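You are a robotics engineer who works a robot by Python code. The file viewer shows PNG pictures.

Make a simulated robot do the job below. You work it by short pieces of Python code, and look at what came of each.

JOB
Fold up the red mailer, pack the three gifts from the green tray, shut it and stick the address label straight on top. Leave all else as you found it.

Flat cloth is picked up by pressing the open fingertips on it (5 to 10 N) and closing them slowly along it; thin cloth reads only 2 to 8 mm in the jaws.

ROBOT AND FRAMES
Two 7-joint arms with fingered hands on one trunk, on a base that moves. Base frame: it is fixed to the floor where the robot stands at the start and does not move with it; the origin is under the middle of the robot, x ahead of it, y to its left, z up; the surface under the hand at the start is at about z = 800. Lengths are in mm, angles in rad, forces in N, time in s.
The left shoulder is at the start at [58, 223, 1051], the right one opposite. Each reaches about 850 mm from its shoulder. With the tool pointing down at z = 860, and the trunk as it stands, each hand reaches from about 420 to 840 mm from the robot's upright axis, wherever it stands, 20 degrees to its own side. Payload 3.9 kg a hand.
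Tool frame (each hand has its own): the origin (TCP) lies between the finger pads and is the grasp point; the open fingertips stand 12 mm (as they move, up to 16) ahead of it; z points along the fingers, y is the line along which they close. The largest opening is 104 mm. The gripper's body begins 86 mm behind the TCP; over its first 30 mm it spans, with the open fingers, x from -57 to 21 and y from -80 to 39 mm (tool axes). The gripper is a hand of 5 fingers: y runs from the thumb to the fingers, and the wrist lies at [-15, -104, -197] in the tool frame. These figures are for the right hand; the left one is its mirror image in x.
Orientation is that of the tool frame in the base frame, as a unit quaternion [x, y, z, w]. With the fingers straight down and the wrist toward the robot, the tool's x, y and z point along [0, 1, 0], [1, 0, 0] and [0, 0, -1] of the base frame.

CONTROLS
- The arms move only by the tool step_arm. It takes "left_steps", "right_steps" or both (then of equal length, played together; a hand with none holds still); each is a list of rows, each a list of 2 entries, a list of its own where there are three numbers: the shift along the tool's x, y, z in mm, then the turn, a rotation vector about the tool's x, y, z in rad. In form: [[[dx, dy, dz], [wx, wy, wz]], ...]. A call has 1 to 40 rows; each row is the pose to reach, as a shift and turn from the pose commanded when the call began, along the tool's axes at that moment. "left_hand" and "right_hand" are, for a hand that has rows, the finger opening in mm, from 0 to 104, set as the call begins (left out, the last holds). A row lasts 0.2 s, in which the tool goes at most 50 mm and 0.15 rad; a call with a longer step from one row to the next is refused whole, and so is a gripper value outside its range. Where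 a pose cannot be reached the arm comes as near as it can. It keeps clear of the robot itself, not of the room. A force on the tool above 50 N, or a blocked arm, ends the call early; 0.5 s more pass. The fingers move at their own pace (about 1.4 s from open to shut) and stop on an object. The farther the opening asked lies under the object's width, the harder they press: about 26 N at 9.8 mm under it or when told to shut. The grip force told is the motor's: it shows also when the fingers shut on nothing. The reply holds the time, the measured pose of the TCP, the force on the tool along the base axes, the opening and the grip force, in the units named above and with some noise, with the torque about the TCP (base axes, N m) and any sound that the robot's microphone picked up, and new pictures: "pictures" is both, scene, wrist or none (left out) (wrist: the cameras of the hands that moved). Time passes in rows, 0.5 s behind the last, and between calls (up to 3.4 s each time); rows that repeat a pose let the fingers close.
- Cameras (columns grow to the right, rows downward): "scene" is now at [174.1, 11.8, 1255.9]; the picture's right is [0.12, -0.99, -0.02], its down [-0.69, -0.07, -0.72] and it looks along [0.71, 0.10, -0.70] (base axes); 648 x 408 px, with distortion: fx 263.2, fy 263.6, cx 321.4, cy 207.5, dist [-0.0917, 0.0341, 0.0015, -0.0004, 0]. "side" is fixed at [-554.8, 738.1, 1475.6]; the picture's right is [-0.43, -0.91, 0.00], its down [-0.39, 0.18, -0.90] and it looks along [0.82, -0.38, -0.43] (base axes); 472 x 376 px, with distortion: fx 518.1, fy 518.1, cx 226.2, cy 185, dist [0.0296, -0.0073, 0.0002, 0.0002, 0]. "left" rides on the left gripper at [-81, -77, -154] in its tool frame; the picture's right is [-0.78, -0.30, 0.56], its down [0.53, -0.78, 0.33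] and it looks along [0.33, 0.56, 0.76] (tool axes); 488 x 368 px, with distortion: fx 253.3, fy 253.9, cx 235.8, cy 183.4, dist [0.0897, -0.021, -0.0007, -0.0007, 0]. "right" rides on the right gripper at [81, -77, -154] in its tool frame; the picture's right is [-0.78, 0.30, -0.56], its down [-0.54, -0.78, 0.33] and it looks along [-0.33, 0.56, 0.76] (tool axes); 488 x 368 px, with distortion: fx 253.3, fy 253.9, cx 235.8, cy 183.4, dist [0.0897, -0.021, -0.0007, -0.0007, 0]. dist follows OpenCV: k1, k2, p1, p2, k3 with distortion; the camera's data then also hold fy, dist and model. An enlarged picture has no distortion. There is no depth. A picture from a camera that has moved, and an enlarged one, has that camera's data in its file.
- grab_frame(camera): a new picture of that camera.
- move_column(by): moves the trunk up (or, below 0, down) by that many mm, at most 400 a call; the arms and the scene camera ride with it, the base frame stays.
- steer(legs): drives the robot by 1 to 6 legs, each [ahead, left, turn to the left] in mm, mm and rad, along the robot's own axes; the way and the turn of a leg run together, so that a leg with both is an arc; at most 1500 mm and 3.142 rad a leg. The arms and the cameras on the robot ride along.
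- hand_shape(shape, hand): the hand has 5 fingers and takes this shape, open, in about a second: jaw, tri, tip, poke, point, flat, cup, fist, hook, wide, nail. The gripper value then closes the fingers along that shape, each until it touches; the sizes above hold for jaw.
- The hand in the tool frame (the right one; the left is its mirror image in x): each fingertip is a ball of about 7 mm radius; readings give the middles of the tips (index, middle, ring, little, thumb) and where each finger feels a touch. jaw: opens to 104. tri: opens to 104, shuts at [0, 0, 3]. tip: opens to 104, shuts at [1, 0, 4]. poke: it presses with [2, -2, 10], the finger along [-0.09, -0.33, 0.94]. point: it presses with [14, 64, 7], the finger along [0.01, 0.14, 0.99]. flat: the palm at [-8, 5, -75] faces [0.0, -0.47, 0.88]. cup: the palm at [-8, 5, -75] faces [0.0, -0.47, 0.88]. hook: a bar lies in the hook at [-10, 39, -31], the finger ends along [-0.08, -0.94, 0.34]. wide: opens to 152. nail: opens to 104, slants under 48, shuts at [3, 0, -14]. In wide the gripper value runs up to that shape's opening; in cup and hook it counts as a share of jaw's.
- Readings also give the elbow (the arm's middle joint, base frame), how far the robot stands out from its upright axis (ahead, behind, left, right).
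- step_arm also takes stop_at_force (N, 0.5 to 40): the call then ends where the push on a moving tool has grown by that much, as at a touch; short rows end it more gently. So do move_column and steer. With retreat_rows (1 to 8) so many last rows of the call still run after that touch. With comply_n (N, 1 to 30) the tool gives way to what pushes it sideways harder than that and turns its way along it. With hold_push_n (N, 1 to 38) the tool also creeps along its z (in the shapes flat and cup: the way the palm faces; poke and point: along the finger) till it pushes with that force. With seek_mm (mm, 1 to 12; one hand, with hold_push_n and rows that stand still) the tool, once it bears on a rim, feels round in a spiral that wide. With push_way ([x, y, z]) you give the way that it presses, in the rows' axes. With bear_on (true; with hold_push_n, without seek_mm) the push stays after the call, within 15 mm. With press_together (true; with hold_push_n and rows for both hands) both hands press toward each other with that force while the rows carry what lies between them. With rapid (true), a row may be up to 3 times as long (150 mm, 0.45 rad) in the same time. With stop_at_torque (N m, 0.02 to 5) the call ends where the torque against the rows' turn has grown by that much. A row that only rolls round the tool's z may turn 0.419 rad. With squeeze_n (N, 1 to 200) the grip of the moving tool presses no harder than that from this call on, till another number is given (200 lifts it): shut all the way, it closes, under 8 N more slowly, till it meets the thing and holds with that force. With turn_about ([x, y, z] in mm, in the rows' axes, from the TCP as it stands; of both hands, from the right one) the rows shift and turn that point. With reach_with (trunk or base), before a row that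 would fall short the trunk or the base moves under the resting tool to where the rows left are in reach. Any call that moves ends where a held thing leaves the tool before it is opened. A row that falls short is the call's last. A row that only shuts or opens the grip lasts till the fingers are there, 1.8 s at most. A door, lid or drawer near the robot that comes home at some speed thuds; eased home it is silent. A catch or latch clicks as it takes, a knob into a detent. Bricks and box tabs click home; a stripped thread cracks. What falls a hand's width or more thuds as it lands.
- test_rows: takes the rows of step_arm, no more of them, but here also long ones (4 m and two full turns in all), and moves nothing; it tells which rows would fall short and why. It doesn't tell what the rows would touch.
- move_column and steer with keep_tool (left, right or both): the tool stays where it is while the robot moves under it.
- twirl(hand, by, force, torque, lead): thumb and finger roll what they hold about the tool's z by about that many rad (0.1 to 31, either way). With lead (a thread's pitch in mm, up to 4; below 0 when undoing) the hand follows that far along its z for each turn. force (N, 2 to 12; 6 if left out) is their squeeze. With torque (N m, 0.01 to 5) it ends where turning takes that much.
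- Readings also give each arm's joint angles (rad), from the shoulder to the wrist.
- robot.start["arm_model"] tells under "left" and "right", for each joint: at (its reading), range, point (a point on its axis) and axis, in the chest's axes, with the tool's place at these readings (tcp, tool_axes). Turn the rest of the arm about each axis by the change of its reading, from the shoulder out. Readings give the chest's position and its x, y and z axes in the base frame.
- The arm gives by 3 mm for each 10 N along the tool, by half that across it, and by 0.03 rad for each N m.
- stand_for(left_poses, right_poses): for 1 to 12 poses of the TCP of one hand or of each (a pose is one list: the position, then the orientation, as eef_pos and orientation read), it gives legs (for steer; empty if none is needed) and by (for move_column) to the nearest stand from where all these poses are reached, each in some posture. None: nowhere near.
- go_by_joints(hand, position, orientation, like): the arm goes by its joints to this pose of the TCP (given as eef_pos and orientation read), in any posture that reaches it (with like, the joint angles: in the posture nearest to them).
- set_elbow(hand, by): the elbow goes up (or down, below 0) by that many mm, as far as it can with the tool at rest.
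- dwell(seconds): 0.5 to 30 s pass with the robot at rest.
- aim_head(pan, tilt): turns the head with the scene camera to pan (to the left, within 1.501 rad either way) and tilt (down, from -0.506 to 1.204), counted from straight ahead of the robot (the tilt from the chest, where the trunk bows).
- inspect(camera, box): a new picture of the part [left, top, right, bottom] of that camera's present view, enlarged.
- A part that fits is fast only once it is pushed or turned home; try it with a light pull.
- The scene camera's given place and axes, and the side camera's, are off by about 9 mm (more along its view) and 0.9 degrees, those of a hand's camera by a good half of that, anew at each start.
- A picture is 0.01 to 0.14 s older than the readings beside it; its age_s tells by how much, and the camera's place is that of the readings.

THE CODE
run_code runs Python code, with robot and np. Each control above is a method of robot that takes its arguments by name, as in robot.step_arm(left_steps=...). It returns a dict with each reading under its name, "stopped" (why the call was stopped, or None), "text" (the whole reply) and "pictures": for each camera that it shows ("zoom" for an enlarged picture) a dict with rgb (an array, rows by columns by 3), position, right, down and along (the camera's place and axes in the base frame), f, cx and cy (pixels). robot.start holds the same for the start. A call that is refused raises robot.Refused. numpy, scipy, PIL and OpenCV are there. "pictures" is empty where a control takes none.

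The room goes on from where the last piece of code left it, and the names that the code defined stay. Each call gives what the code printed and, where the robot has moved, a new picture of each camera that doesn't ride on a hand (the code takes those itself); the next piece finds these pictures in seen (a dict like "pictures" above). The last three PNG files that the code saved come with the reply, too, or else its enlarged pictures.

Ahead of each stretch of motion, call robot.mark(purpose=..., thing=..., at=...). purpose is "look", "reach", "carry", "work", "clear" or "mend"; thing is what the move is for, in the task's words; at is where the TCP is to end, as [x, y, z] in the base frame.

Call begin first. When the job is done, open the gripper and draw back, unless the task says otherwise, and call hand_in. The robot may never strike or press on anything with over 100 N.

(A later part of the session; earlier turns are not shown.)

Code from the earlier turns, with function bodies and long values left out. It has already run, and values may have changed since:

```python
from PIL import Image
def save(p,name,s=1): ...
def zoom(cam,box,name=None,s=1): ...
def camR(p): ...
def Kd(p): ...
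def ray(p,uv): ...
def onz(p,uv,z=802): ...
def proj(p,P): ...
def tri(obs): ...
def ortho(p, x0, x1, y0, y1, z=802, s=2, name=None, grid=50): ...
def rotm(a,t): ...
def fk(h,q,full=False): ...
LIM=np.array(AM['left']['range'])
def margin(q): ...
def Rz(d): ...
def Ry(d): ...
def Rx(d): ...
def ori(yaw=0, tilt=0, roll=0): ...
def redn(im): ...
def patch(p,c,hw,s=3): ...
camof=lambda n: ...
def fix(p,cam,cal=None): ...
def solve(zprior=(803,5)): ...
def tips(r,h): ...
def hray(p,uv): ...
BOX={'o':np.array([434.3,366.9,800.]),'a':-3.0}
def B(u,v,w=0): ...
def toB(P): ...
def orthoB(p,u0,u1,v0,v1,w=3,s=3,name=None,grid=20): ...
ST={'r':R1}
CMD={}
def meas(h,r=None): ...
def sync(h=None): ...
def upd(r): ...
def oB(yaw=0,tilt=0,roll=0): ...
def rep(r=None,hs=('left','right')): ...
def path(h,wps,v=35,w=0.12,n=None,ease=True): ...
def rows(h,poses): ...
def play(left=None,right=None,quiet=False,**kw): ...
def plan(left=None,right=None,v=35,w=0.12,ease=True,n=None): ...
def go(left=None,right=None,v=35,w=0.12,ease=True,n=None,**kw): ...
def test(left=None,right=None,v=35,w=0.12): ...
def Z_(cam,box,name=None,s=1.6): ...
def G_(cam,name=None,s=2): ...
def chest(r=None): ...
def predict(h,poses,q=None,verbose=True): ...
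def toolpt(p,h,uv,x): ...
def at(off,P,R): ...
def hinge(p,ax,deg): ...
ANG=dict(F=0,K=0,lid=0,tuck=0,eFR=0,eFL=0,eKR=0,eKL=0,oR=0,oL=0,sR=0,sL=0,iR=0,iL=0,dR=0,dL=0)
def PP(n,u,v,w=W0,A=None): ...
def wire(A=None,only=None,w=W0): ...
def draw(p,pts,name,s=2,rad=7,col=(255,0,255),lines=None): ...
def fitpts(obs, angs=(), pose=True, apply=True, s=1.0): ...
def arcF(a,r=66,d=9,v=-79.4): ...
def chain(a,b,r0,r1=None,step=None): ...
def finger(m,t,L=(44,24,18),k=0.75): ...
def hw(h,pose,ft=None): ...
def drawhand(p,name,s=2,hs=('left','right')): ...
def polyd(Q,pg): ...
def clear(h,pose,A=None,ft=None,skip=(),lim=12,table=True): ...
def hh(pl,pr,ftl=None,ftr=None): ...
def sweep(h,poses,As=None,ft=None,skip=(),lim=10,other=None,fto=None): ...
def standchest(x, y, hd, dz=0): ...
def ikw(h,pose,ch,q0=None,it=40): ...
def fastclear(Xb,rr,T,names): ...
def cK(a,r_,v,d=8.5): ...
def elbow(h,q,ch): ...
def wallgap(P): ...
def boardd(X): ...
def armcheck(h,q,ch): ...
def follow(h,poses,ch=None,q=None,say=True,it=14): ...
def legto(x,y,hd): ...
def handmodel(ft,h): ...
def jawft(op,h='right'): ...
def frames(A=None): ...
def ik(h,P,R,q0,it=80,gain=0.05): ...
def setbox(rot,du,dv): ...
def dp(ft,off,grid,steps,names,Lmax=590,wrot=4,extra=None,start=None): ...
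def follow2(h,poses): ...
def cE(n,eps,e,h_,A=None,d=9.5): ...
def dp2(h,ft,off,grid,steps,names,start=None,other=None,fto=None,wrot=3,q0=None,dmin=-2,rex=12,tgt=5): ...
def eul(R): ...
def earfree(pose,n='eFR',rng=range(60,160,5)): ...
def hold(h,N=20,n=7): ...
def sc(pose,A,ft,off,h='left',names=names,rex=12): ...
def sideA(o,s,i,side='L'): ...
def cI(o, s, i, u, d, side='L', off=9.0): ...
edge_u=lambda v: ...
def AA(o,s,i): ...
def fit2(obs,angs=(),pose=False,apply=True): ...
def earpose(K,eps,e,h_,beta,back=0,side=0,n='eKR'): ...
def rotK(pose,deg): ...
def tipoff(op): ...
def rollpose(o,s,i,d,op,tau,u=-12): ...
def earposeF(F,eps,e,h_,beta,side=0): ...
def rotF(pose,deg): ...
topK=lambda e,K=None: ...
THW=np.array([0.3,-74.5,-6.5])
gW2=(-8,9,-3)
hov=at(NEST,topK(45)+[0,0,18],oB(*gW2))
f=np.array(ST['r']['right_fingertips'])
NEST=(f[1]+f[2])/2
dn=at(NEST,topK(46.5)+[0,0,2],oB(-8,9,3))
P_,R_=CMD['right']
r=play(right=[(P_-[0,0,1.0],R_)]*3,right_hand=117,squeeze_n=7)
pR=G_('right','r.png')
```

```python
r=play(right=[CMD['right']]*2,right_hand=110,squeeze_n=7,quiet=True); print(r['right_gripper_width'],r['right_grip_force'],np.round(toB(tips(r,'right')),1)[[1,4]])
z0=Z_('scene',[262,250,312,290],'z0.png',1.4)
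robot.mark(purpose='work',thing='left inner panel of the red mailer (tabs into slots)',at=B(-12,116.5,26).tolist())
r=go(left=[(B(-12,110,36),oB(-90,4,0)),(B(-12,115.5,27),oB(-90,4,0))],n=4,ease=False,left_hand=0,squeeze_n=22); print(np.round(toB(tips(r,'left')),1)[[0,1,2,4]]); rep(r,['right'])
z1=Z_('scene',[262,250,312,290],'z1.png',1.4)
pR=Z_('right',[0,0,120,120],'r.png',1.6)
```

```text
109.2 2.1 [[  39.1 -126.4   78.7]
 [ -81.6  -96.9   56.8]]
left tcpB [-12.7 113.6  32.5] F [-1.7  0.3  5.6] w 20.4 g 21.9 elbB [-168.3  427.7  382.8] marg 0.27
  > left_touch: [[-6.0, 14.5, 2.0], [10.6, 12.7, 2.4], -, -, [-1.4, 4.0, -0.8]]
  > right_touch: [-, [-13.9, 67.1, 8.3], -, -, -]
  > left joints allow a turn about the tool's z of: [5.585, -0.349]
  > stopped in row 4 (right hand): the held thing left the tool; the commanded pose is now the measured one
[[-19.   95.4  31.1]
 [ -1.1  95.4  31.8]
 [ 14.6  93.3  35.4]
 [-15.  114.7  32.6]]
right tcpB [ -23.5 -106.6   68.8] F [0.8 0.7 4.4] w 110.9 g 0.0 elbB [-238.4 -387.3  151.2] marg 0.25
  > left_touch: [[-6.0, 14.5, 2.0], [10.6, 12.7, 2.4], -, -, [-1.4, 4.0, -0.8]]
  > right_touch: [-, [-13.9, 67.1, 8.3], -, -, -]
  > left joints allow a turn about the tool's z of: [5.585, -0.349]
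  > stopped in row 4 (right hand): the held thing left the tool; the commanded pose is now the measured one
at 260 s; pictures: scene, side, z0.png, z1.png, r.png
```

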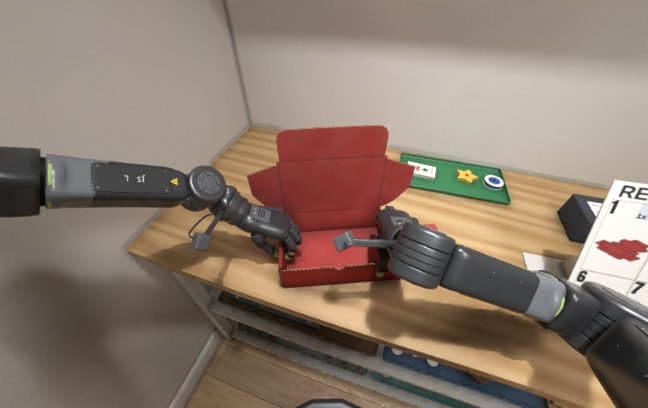

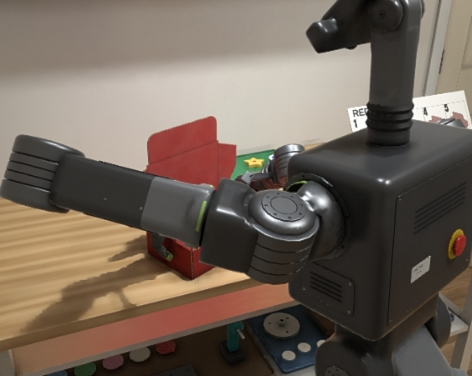

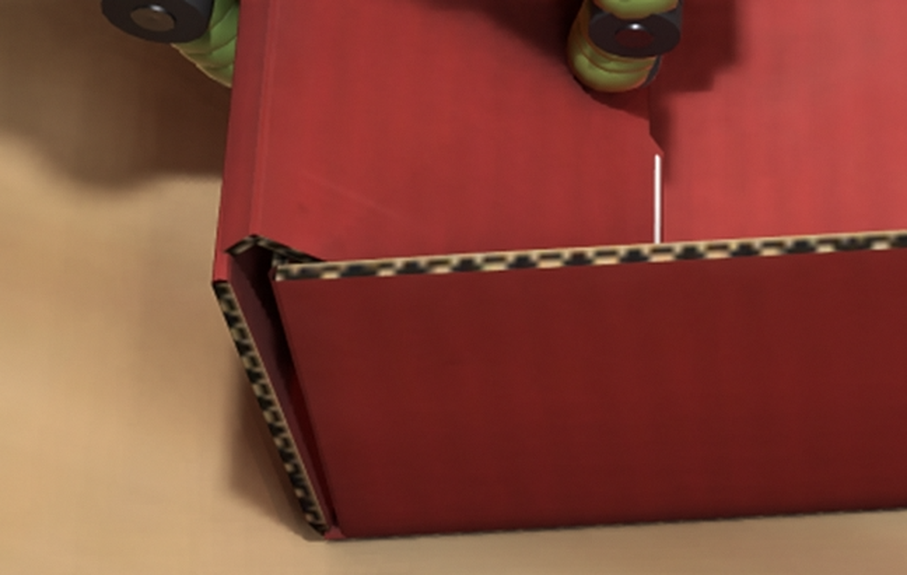

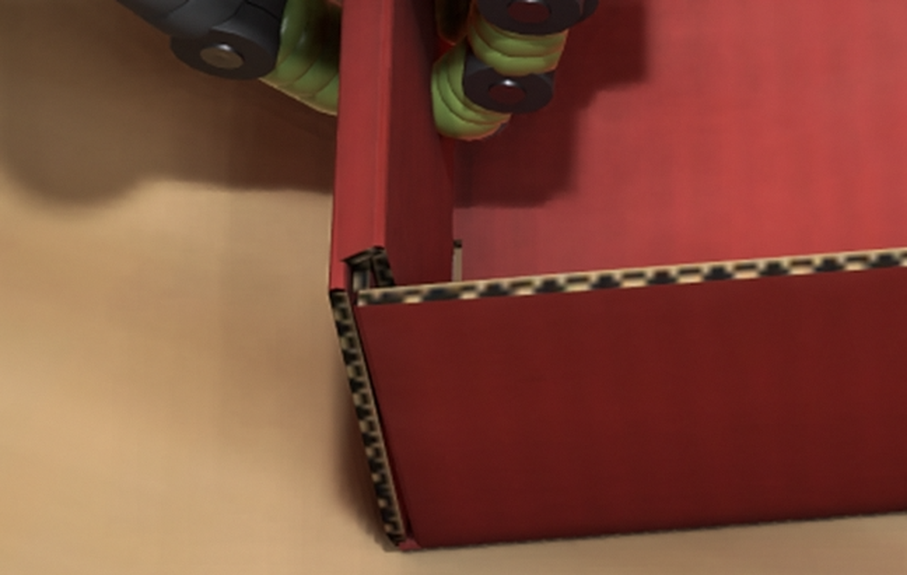

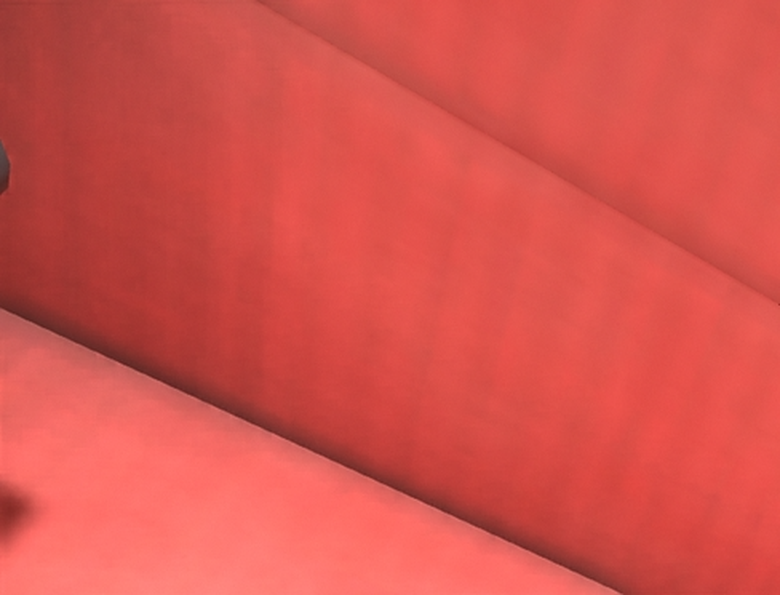

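```python
print([l for l in r['text'].split('\n') if not l.startswith(('left_','right_'))])
z1=Z_('scene',[272,255,300,282],'z1.png',1.6)
pR=G_('right','r.png')
pC=G_('left','l.png')
```

```text
['t: 260.3', "left joints allow a turn about the tool's z of: [5.585, -0.349]", 'trunk travel left (down, up): [-245.0, 146.0]', 'robot x, y, heading: [-18.2, 208.9, 0.283]', 'stands out: [524.0, 396.0, 493.0, 479.0]', 'chest position: [-24.9, 204.2, 1129.7]', 'chest axes: [[0.9567, 0.2802, -0.0786], [-0.2811, 0.9597, -0.0002], [0.0754, 0.0223, 0.9969]]', 'head pan, tilt: [0.0, 0.719]', 'stops so far: 1', 'stopped in row 4 (right hand): the held thing left the tool; the commanded pose is now the measured one']
at 260 s; pictures: z1.png, r.png, l.png
```

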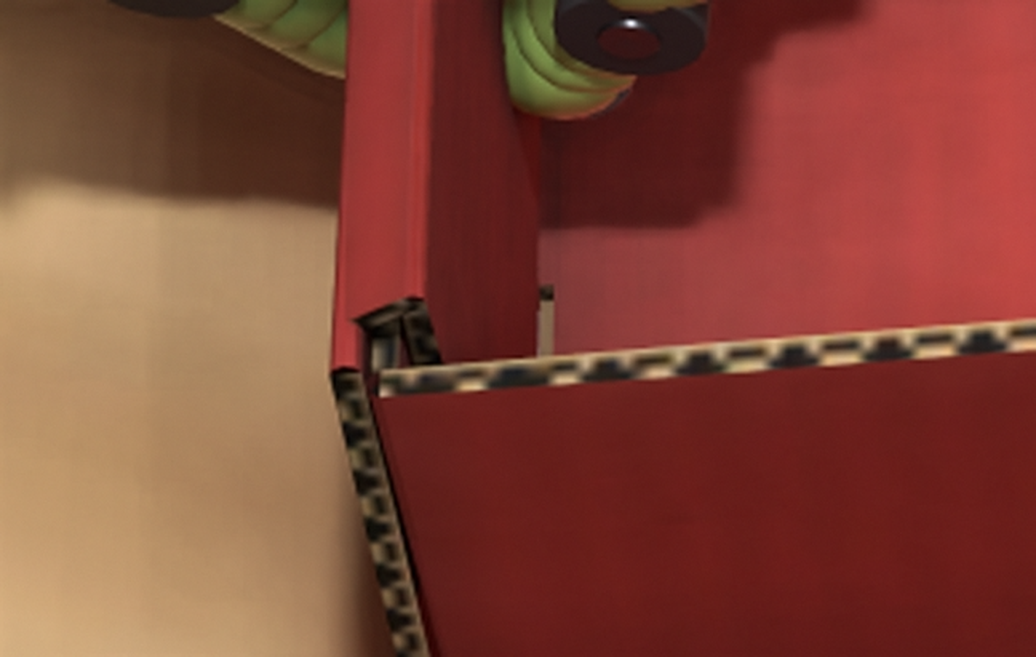

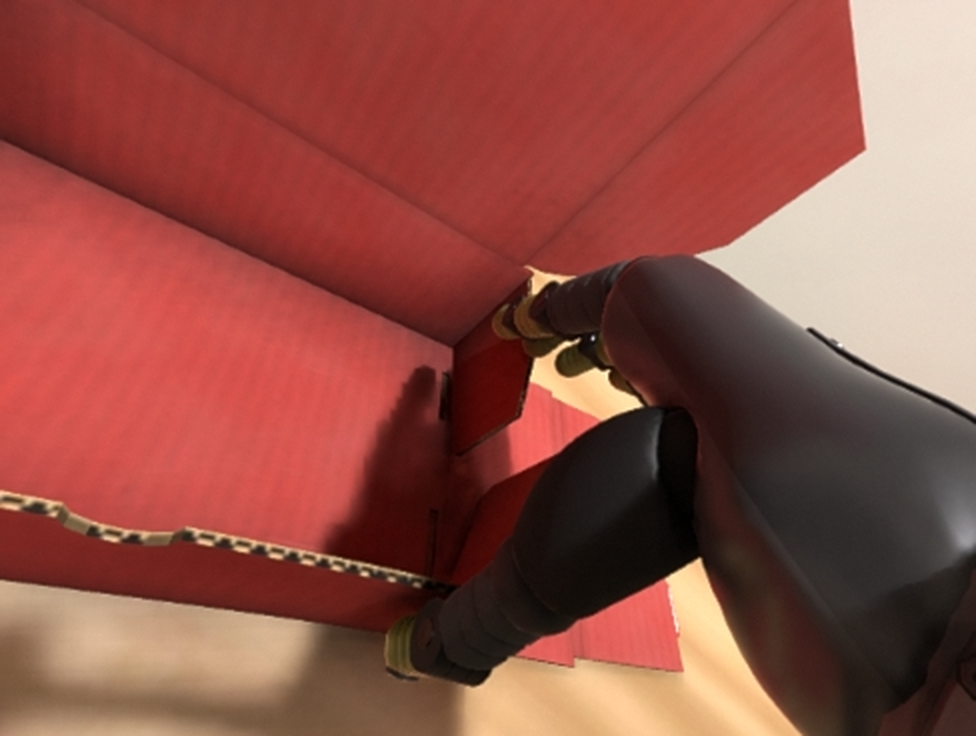

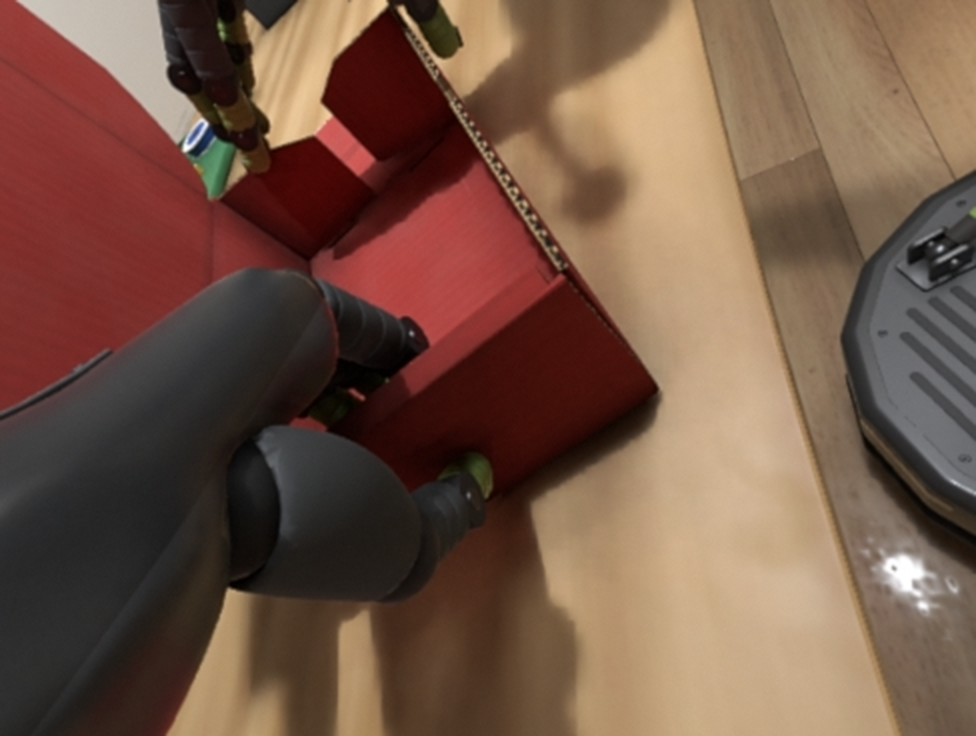

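```python
sync('left'); P_,R_=CMD['left']; print(toB(P_),eul(R_))
th_=np.array(ST['r']['left_fingertips'])[4]; Pth=P_+R_@th_
Rn=oB(-90,-4,0); tgt=at(th_,Pth-[0,0,9],Rn); follow2('left',[tgt])
r=go(left=[tgt],n=5,ease=False,squeeze_n=26); print(np.round(toB(tips(r,'left')),1)[[0,1,2,4]]); rep(r,['right'])
z1=Z_('scene',[272,255,300,282],'z1.png',1.6)
```

```text
[-12.7 113.6  32.5] [-90.   5.   0.]
0.37/138 [-159.3  415.5  372.8]
left tcpB [-13.9 113.5  33. ] F [-3.2  1.7 24.1] w 18.0 g 26.0 elbB [-160.8  403.3  398.5] marg 0.24
  > left_touch: [[-7.4, 13.2, 2.5], [9.9, 12.1, 2.4], [27.1, 11.2, -1.3], -, [-1.0, 3.3, -1.2]]
  > right_touch: [-, [-15.0, 64.5, 10.3], -, -, -]
  > left joints allow a turn about the tool's z of: [5.585, -0.349]
[[-20.   96.2  29.2]
 [ -2.6  96.7  30. ]
 [ 13.3  97.3  33.3]
 [-16.2 114.5  33.2]]
right tcpB [ -24.8 -107.1   68.8] F [0.9 0.  4. ] w 110.2 g 0.1 elbB [-236.9 -384.   146.4] marg 0.24
  > left_touch: [[-7.4, 13.2, 2.5], [9.9, 12.1, 2.4], [27.1, 11.2, -1.3], -, [-1.0, 3.3, -1.2]]
  > right_touch: [-, [-15.0, 64.5, 10.3], -, -, -]
  > left joints allow a turn about the tool's z of: [5.585, -0.349]
at 262 s; pictures: scene, side, z1.png
```

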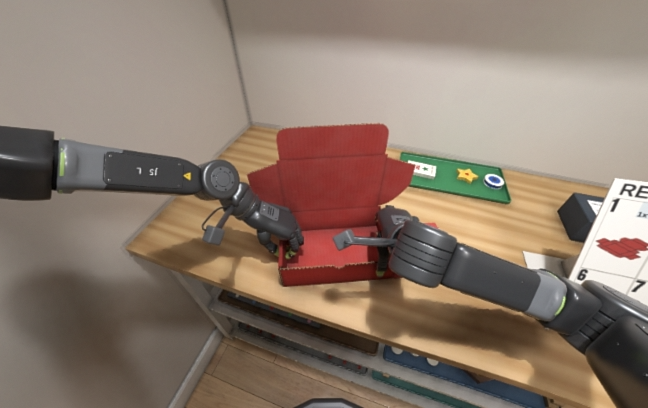

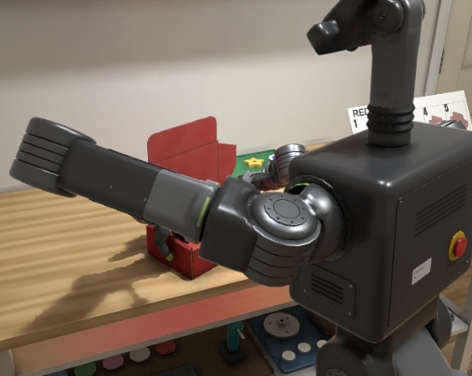

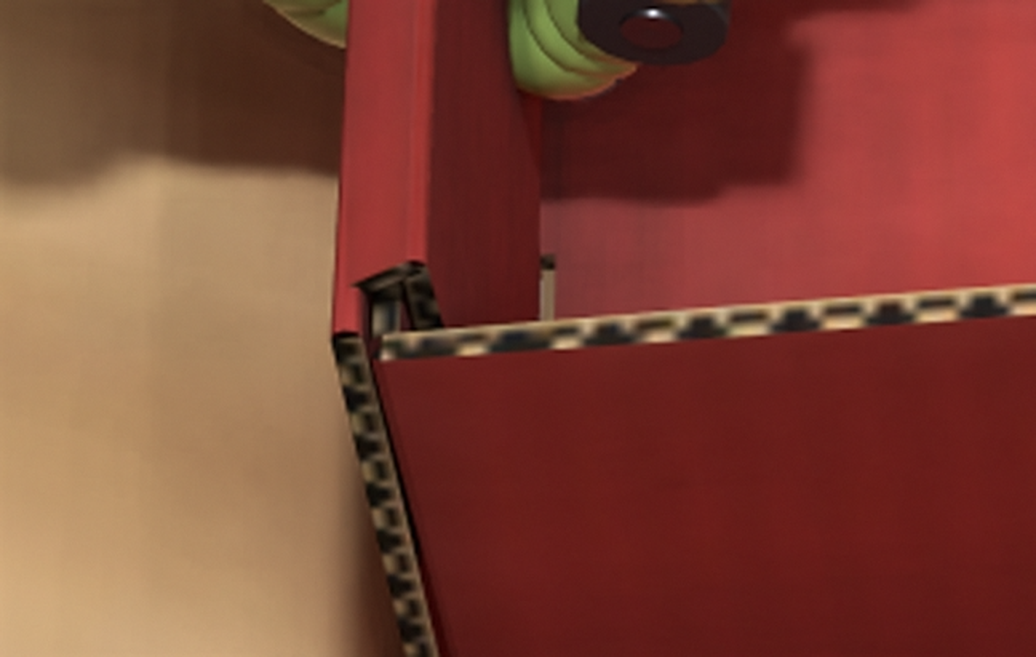

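```python
p=Z_('scene',[240,120,460,305],'z.png'); pR=G_('right','r.png'); pC=G_('left','l.png')
```

```text
at 262 s; pictures: z.png, r.png, l.png
```

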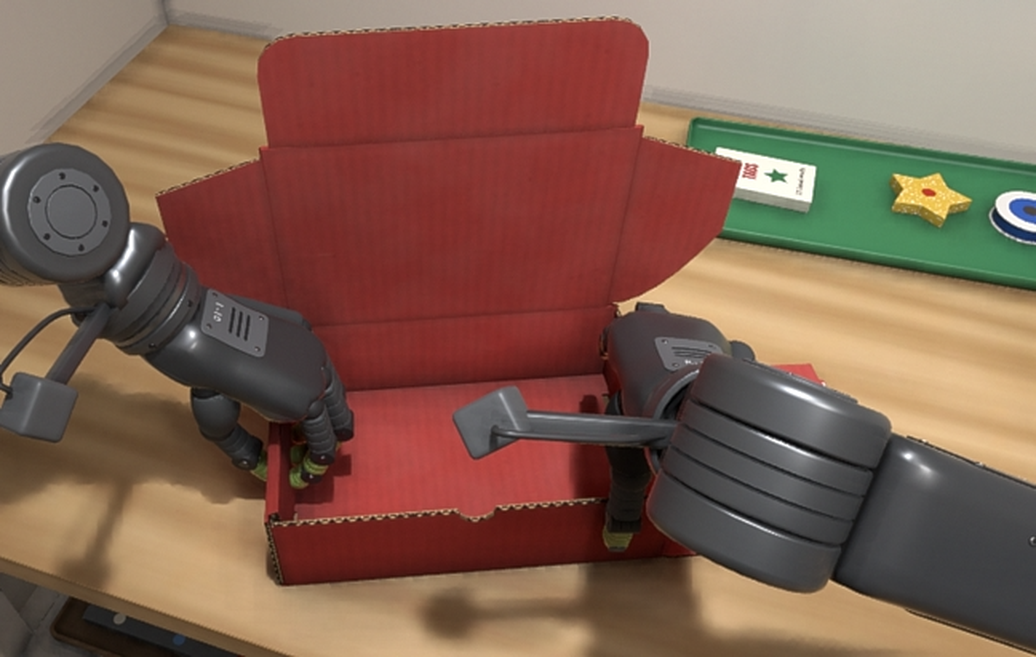

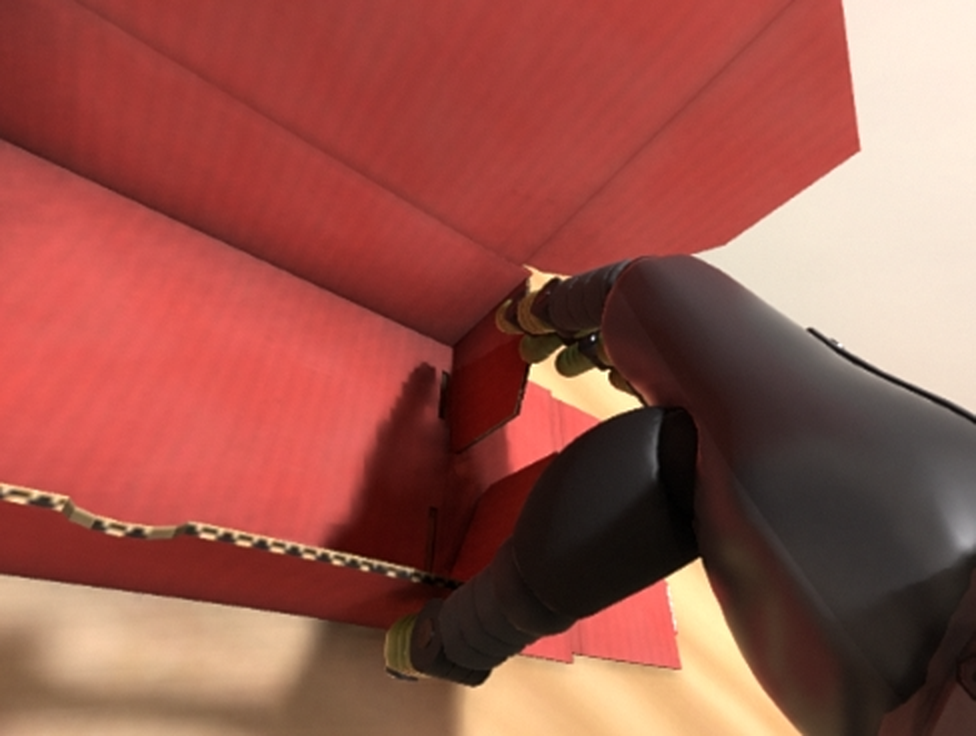

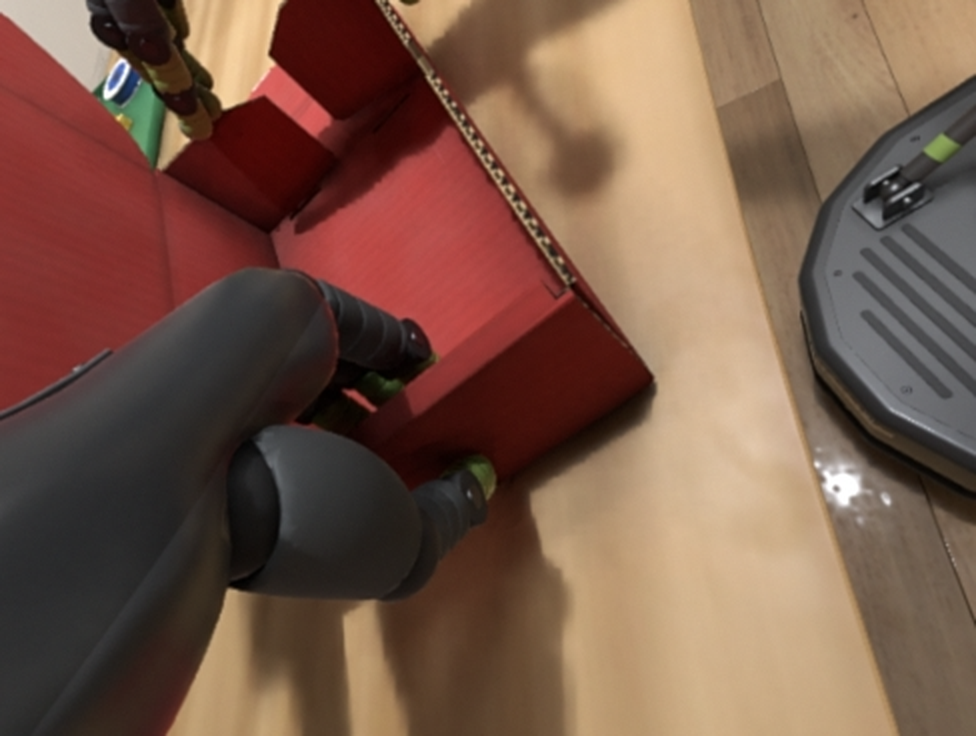

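```python
ANG.update(sideA(90,76,104)); ANG['F']=88; ANG['K']=90; ANG['eKR']=88; ANG['eFL']=90
fit2([(pR,(573,662),2,'oR',(-78,-196.5)),(pR,(680,668),2,'iR',(-71,-276)),(pR,(860,150),2,'dR',(272,-176,3.3)),(pR,(725,244),2,'dR',(217,-176,3.3)),(pR,(453,346),2,'base',(75,-117,3.3)),(pR,(516,413),2,'eKR',(134,-190,3.3)),
 (p,(282,585),1.6,'oL',(-78,121,0.3)),(p,(158,197),1.6,'dL',(272,176,3.3)),(p,(741,163),1.6,'dR',(272,-176,3.3)),(p,(273,523),1.6,'F',(-151.5,118,1.8)),(p,(265,521),1.6,'oL',(-78,196.5,0.3)),(p,(810,365),1.6,'iR',(71,-276)),
 (pC,(654,379),2,'oL',(-78,121,0.3)),(pC,(569,288),2,'oL',(-78,196.5,0.3))],('F','K','eKR','oL'),pose=True)
print(np.round(toB(tips(r,'left')),1)); print(np.round(toB(tips(r,'right')),1)); print(toB(meas('left')[0]),eul(meas('left')[1]))
draw(p,[],'z.png',1.6,lines=wire())
```

```text
box [442.6 314.1 800. ] 19.95 {'F': 88.8, 'K': 90.8, 'eKR': 85.8, 'oL': 91.2} res [1.3 0.6 0.4 0.7 0.5 1.7 1.9 1.3 2.6 0.9 1.3 1.9 0.9 1.2]
[[-17.1 110.4  29.2]
 [  0.3 110.2  30. ]
 [ 16.2 110.   33.3]
 [ 32.2 106.5  44.8]
 [-12.5 128.5  33.2]]
[[  32.2  -99.7   81.4]
 [  26.5 -114.8   76.4]
 [  24.6 -132.2   82.1]
 [  12.4 -146.2   97.4]
 [ -90.6  -79.4   57.4]]
[-10.3 127.4  33. ] [-93.  -3.   0.]
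at 262 s; pictures: z.png
```

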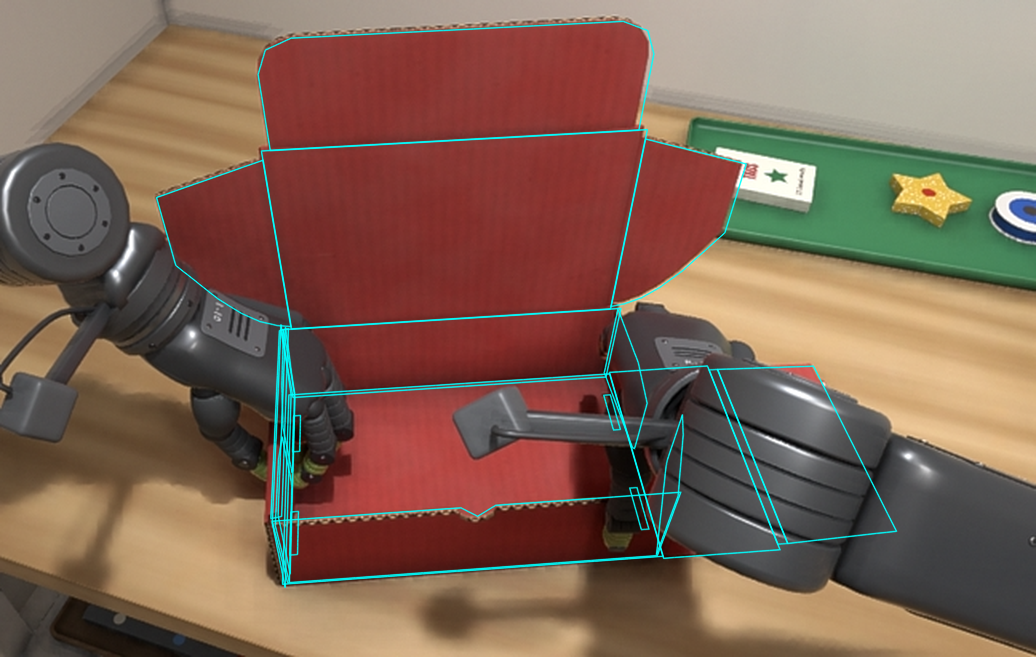

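```python
print(toB(CMD['left'][0]))
r=go(left=[(B(-10,119,33),oB(-90,2,0))],n=3,ease=False,left_hand=19); print(np.round(toB(tips(r,'left')),1)[[0,1,2,4]]); rep(r,['right'])
z1=Z_('scene',[272,255,300,282],'z1.png',1.6)
z2=Z_('scene',[255,215,325,295],'z2.png',1.6)
```

```text
[ -9.1 127.5  23.3]
left tcpB [ -8.9 119.6  32.5] F [-0.6  0.5 -0.5] w 20.5 g 4.3 elbB [-147.5  442.7  386.9] marg 0.29
  > left_touch: [[-4.8, 12.9, 4.0], -, [28.0, 13.5, 0.8], -, [-0.9, -3.4, 1.7]]
  > right_touch: [-, [-14.5, 63.9, 9.7], -, -, -]
  > left joints allow a turn about the tool's z of: [5.585, -0.349]
[[-14.3 100.6  29.9]
 [  2.4  99.5  30.4]
 [ 19.3 101.5  33.6]
 [ -9.6 128.6  30.4]]
right tcpB [-29.3 -91.4  69.5] F [-2.7 -0.2  5. ] w 110.7 g 0.1 elbB [-255.4 -359.6  146.4] marg 0.24
  > left_touch: [[-4.8, 12.9, 4.0], -, [28.0, 13.5, 0.8], -, [-0.9, -3.4, 1.7]]
  > right_touch: [-, [-14.5, 63.9, 9.7], -, -, -]
  > left joints allow a turn about the tool's z of: [5.585, -0.349]
at 263 s; pictures: scene, side, z1.png, z2.png
```

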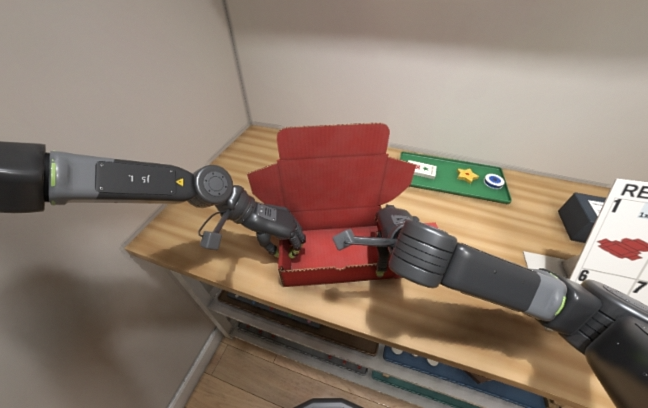

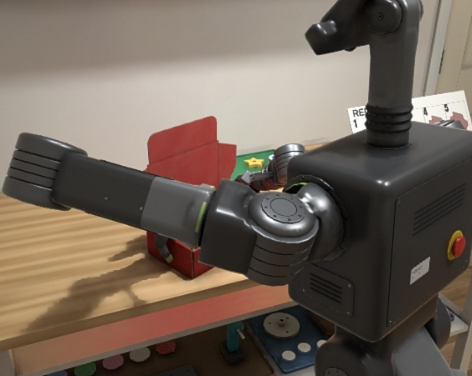

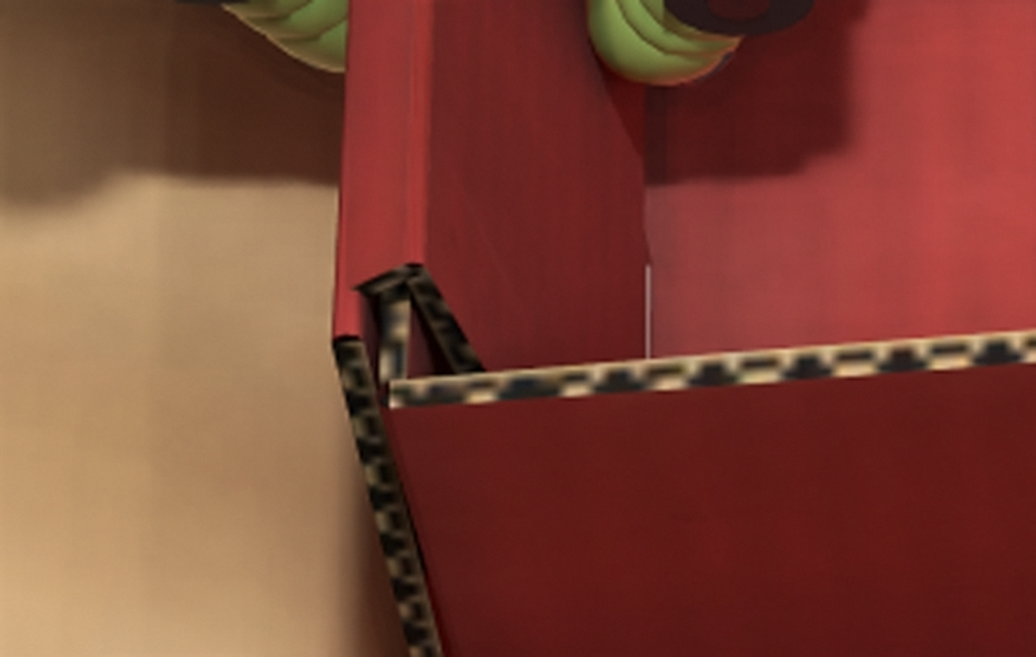

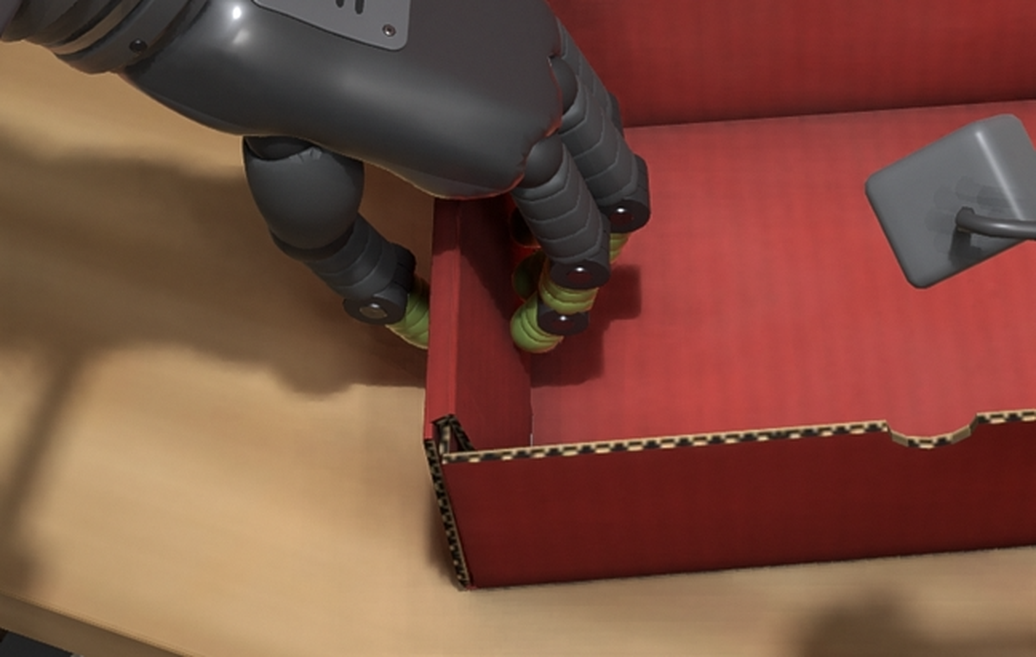

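```python
def endface(A,u=-74):
    L=[]
    for n,v0,v1 in (('oL',180,196.5),('sL',196.5,203),('iL',203,230)):
        uu=-78 if n=='oL' else u
        L.append([PP(n,uu,v0,0.3,A),PP(n,uu,v1,0.3,A),PP(n,uu,v1,3.3,A),PP(n,uu,v0,3.3,A),PP(n,uu,v0,0.3,A)])
    return L
ims=[]
for s_ in (55,70,85):
    A=sideA(90,s_,172-s_); L=endface(A)
    # shift the model so the outer wall's top corner sits on its pixel
    X=PP('oL',-78,196.5,0.3,A); v=ray(z1,np.array([333,340])/1.6); o=np.array(z1['position']); Y=o+v*(X[2]-o[2])/v[2]
    im=draw(z1,[],None,3.2,lines=[np.array(l)+(Y-X) for l in L]); ims.append(im[440:840,600:1000])
print(toB(Y)-toB(X))
Image.fromarray(np.hstack(ims)).save('c.png')
```

```text
[ 0.7 -1.1  0. ]
at 263 s; pictures: c.png
```

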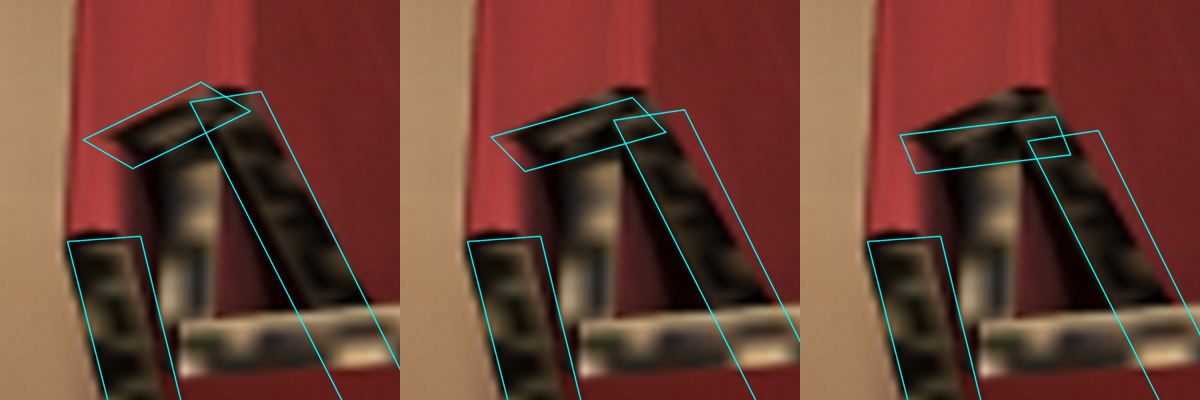

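```python
A=sideA(90,60,120); f9=jawft(9.5,'left')
for tau in (5,10,15,20,25):
    row=[]
    for wz in (30,25,20,15):
        x=(B(-14,118,wz),oB(-90,tau,0)); c=clear('left',x,A,f9,lim=30)
        k=sorted([(round(float(v),1),str(n)) for n,v in c.items() if n.endswith('/sL')])[:2]; row.append((wz,k))
    print(tau,row)
Am,nm=handmodel(f9,'left'); m=(nm=='palm'); print(np.round(Am[m],0).tolist())
drawhand(G_('left'),'l.png',2,('left',))
```

```text
5 [(30, [(3.8, 'lit/sL'), (10.7, 'mid/sL')]), (25, [(2.9, 'lit/sL'), (10.2, 'idx/sL')]), (20, [(2.4, 'lit/sL'), (9.1, 'palm/sL')]), (15, [(1.4, 'lit/sL'), (4.3, 'palm/sL')])]
10 [(30, [(-0.4, 'lit/sL'), (6.5, 'mid/sL')]), (25, [(-1.5, 'lit/sL'), (5.6, 'idx/sL')]), (20, [(-2.3, 'lit/sL'), (4.8, 'idx/sL')]), (15, [(-4.2, 'lit/sL'), (2.2, 'palm/sL')])]
15 [(30, [(-4.4, 'lit/sL'), (2.5, 'mid/sL')]), (25, [(-5.6, 'lit/sL'), (1.4, 'mid/sL')]), (20, [(-7.4, 'lit/sL'), (-0.3, 'idx/sL')]), (15, [(-9.2, 'lit/sL'), (-2.1, 'idx/sL')])]
20 [(30, [(-8.1, 'lit/sL'), (-1.2, 'mid/sL')]), (25, [(-7.5, 'lit/sL'), (-3.3, 'mid/sL')]), (20, [(-9.1, 'lit/sL'), (-5.2, 'idx/sL')]), (15, [(-8.0, 'lit/sL'), (-7.0, 'idx/sL')])]
25 [(30, [(-6.8, 'lit/sL'), (-5.1, 'mid/sL')]), (25, [(-9.0, 'lit/sL'), (-7.6, 'mid/sL')]), (20, [(-9.2, 'idx/sL'), (-8.5, 'mid/sL')]), (15, [(-9.2, 'ring/sL'), (-8.7, 'mid/sL')])]
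[[2.0, -35.0, -112.0, 20.0], [0.0, -23.0, -106.0, 19.0], [-2.0, -12.0, -100.0, 18.0], [-3.0, -0.0, -93.0, 18.0], [-5.0, 11.0, -87.0, 17.0], [-7.0, 23.0, -81.0, 16.0], [12.0, -35.0, -112.0, 20.0], [12.0, -23.0, -106.0, 19.0], [11.0, -11.0, -100.0, 18.0], [11.0, 1.0, -94.0, 18.0], [10.0, 13.0, -88.0, 17.0], [10.0, 25.0, -82.0, 16.0], [22.0, -35.0, -112.0, 20.0], [23.0, -24.0, -106.0, 19.0], [24.0, -12.0, -101.0, 18.0], [25.0, -1.0, -95.0, 18.0], [26.0, 11.0, -90.0, 17.0], [27.0, 22.0, -84.0, 16.0], [32.0, -35.0, -112.0, 20.0], [34.0, -25.0, -107.0, 19.0], [36.0, -15.0, -102.0, 18.0], [39.0, -5.0, -98.0, 18.0], [41.0, 5.0, -93.0, 17.0], [43.0, 15.0, -88.0, 16.0]]
at 263 s; pictures: l.png
```

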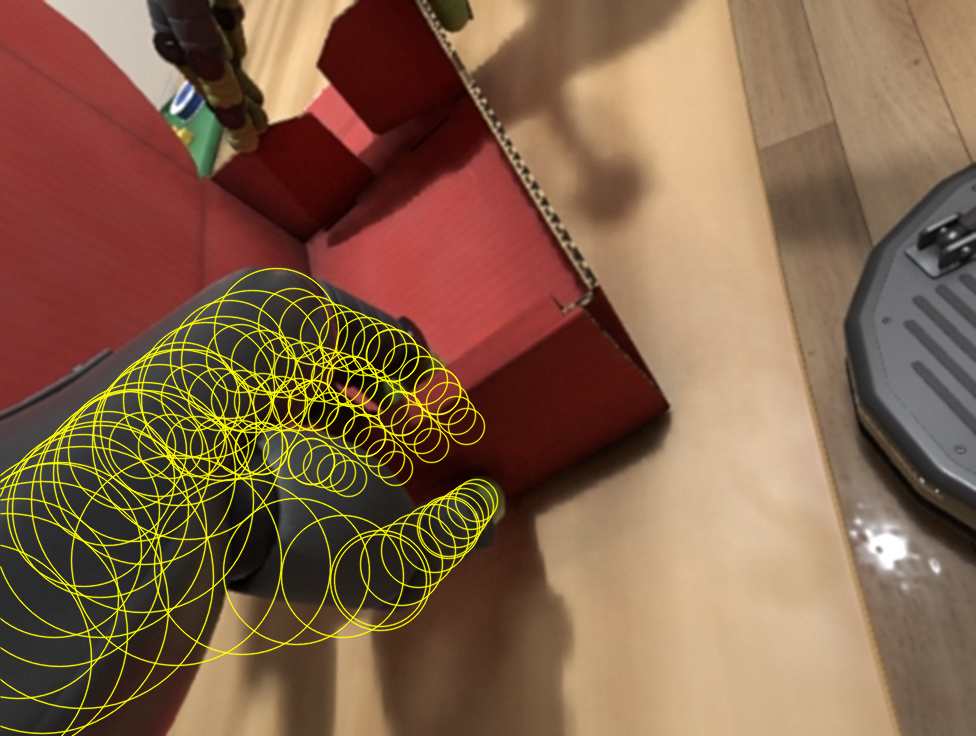

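```python
f19=np.array(ST['r']['left_fingertips'])
for roll in (25,35,42):
    for tau in (2,8):
        row=[]
        for wz in (42,36,30,24):
            x=(B(2,119,wz),oB(-90,tau,roll)); c=clear('left',x,A,f19,lim=30)
            k=sorted([(round(float(v),1),str(n)) for n,v in c.items() if n.endswith(('/sL','/F','/lid','/K','/base'))])[:2]; row.append((wz,k))
        q,m=ikw('left',x,chest(),None,80); print(roll,tau,round(m,2),round(armcheck('left',q,chest())),row)
```

```text
25 2 0.13 135 [(42, [(8.5, 'lit/sL'), (9.5, 'litT/sL')]), (36, [(9.4, 'lit/sL'), (13.1, 'litT/sL')]), (30, [(9.1, 'palm/sL'), (10.2, 'lit/sL')]), (24, [(3.2, 'palm/sL'), (9.0, 'idxT/base')])]
25 8 0.11 126 [(42, [(6.3, 'lit/sL'), (7.5, 'litT/sL')]), (36, [(6.5, 'lit/sL'), (10.7, 'idx/sL')]), (30, [(6.5, 'palm/sL'), (6.7, 'lit/sL')]), (24, [(1.1, 'palm/sL'), (5.4, 'lit/sL')])]
35 2 0.38 106 [(42, [(7.8, 'litT/sL'), (8.4, 'lit/sL')]), (36, [(6.7, 'palm/sL'), (8.8, 'lit/sL')]), (30, [(0.9, 'palm/sL'), (9.7, 'lit/sL')]), (24, [(-4.6, 'palm/sL'), (8.4, 'idxT/base')])]
35 8 0.36 101 [(42, [(6.2, 'litT/sL'), (6.7, 'lit/sL')]), (36, [(4.4, 'palm/sL'), (6.4, 'lit/sL')]), (30, [(-0.8, 'palm/sL'), (5.0, 'idx/sL')]), (24, [(-5.2, 'palm/sL'), (2.3, 'idx/sL')])]
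42 2 0.38 104 [(42, [(5.6, 'palm/sL'), (7.6, 'litT/sL')]), (36, [(-0.2, 'palm/sL'), (7.9, 'palm/F')]), (30, [(-5.7, 'palm/sL'), (4.7, 'palm/F')]), (24, [(-10.2, 'palm/sL'), (1.4, 'palm/F')])]
42 8 0.38 97 [(42, [(3.5, 'palm/sL'), (6.2, 'litT/sL')]), (36, [(-1.7, 'palm/sL'), (4.8, 'idx/sL')]), (30, [(-6.1, 'palm/sL'), (1.9, 'idx/sL')]), (24, [(-11.5, 'palm/sL'), (1.3, 'idx/sL')])]
at 263 s; pictures: none, as the robot has not moved
```

```python
sync('right'); P_,R_=CMD['right']
r=play(right=[(P_+Rz(BOX['a'])@np.array([2.5,0,-1.5]),R_)]*2,right_hand=105,quiet=True); print(r['right_touch'],r['right_gripper_width'],r['right_grip_force'])
robot.mark(purpose='work',thing='left side wall of the red mailer (press tabs into slots)',at=B(1,124,24).tolist())
r=go(left=[(B(1,119.5,35),oB(-90,4,35))],w=0.1); print(np.round(toB(tips(r,'left')),1)[[0,1,2,4]]); rep(r,['right'])
z2=Z_('scene',[245,205,335,295],'z2.png',1.6)
```

```text
[None, [-14.5, 63.9, 10.3], None, None, [2.9, -45.4, -16.2]] 98.2 4.7
left tcpB [ -2.7 118.4  33.4] F [ 0.6  0.4 -1.5] w 18.4 g 0.1 elbB [-148.6  420.4  437.1] marg -0.00
  > left_touch: [[-6.3, 11.0, 6.2], -, -, -, [0.3, -12.9, 4.1]]
  > left joints allow a turn about the tool's z of: [0.0, 0.0]
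  > stopped in row 6 (left hand): the held thing left the tool; the commanded pose is now the measured one
[[ -6.7 101.4  27.3]
 [  9.  101.1  33.8]
 [ 22.1 100.8  42.6]
 [ -1.1 137.8  29.6]]
right tcpB [-26.  -91.8  67.9] F [-0.7 -0.4  0.3] w 105.7 g 0.0 elbB [-259.  -362.4  148.1] marg 0.26
  > left_touch: [[-6.3, 11.0, 6.2], -, -, -, [0.3, -12.9, 4.1]]
  > left joints allow a turn about the tool's z of: [0.0, 0.0]
  > stopped in row 6 (left hand): the held thing left the tool; the commanded pose is now the measured one
at 266 s; pictures: scene, side, z2.png
```

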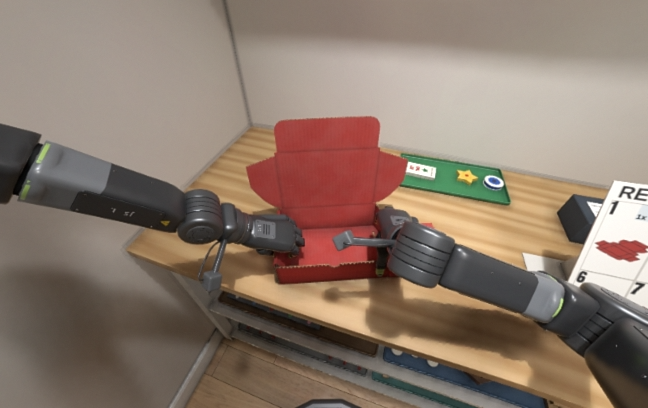

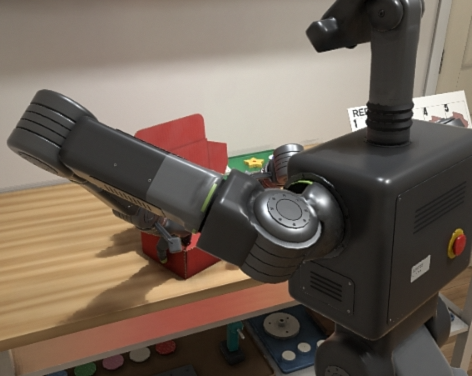

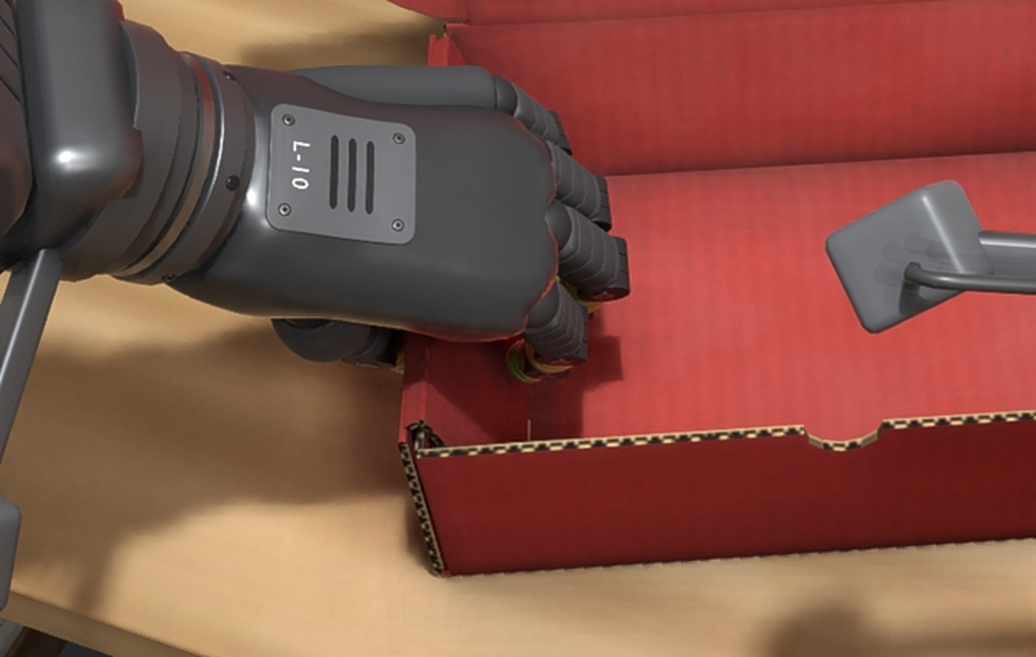

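```python
print(eul(meas('left')[1]),r['left_joint angles'],np.round(LIM,2).tolist()); print(np.round(toB(tips(r,'right')),1))
p=Z_('scene',[240,110,460,305],'z.png'); pR=G_('right','r.png'); pC=G_('left','l.png')
```

```text
[-91.   3.  20.] [2.096, 0.559, -2.567, 1.951, -1.611, -0.002, 2.822] [[-1.15, 2.97], [-0.4, 2.57], [-2.57, 2.57], [0.03, 2.51], [-2.86, 2.86], [-2.01, 2.01], [-3.0, 3.0]]
[[  32.3  -97.3   76.9]
 [  30.2 -114.5   74.9]
 [  25.8 -131.1   77.4]
 [  17.  -145.9   94.8]
 [ -83.7  -80.2   55.2]]
at 266 s; pictures: z.png, r.png, l.png
```

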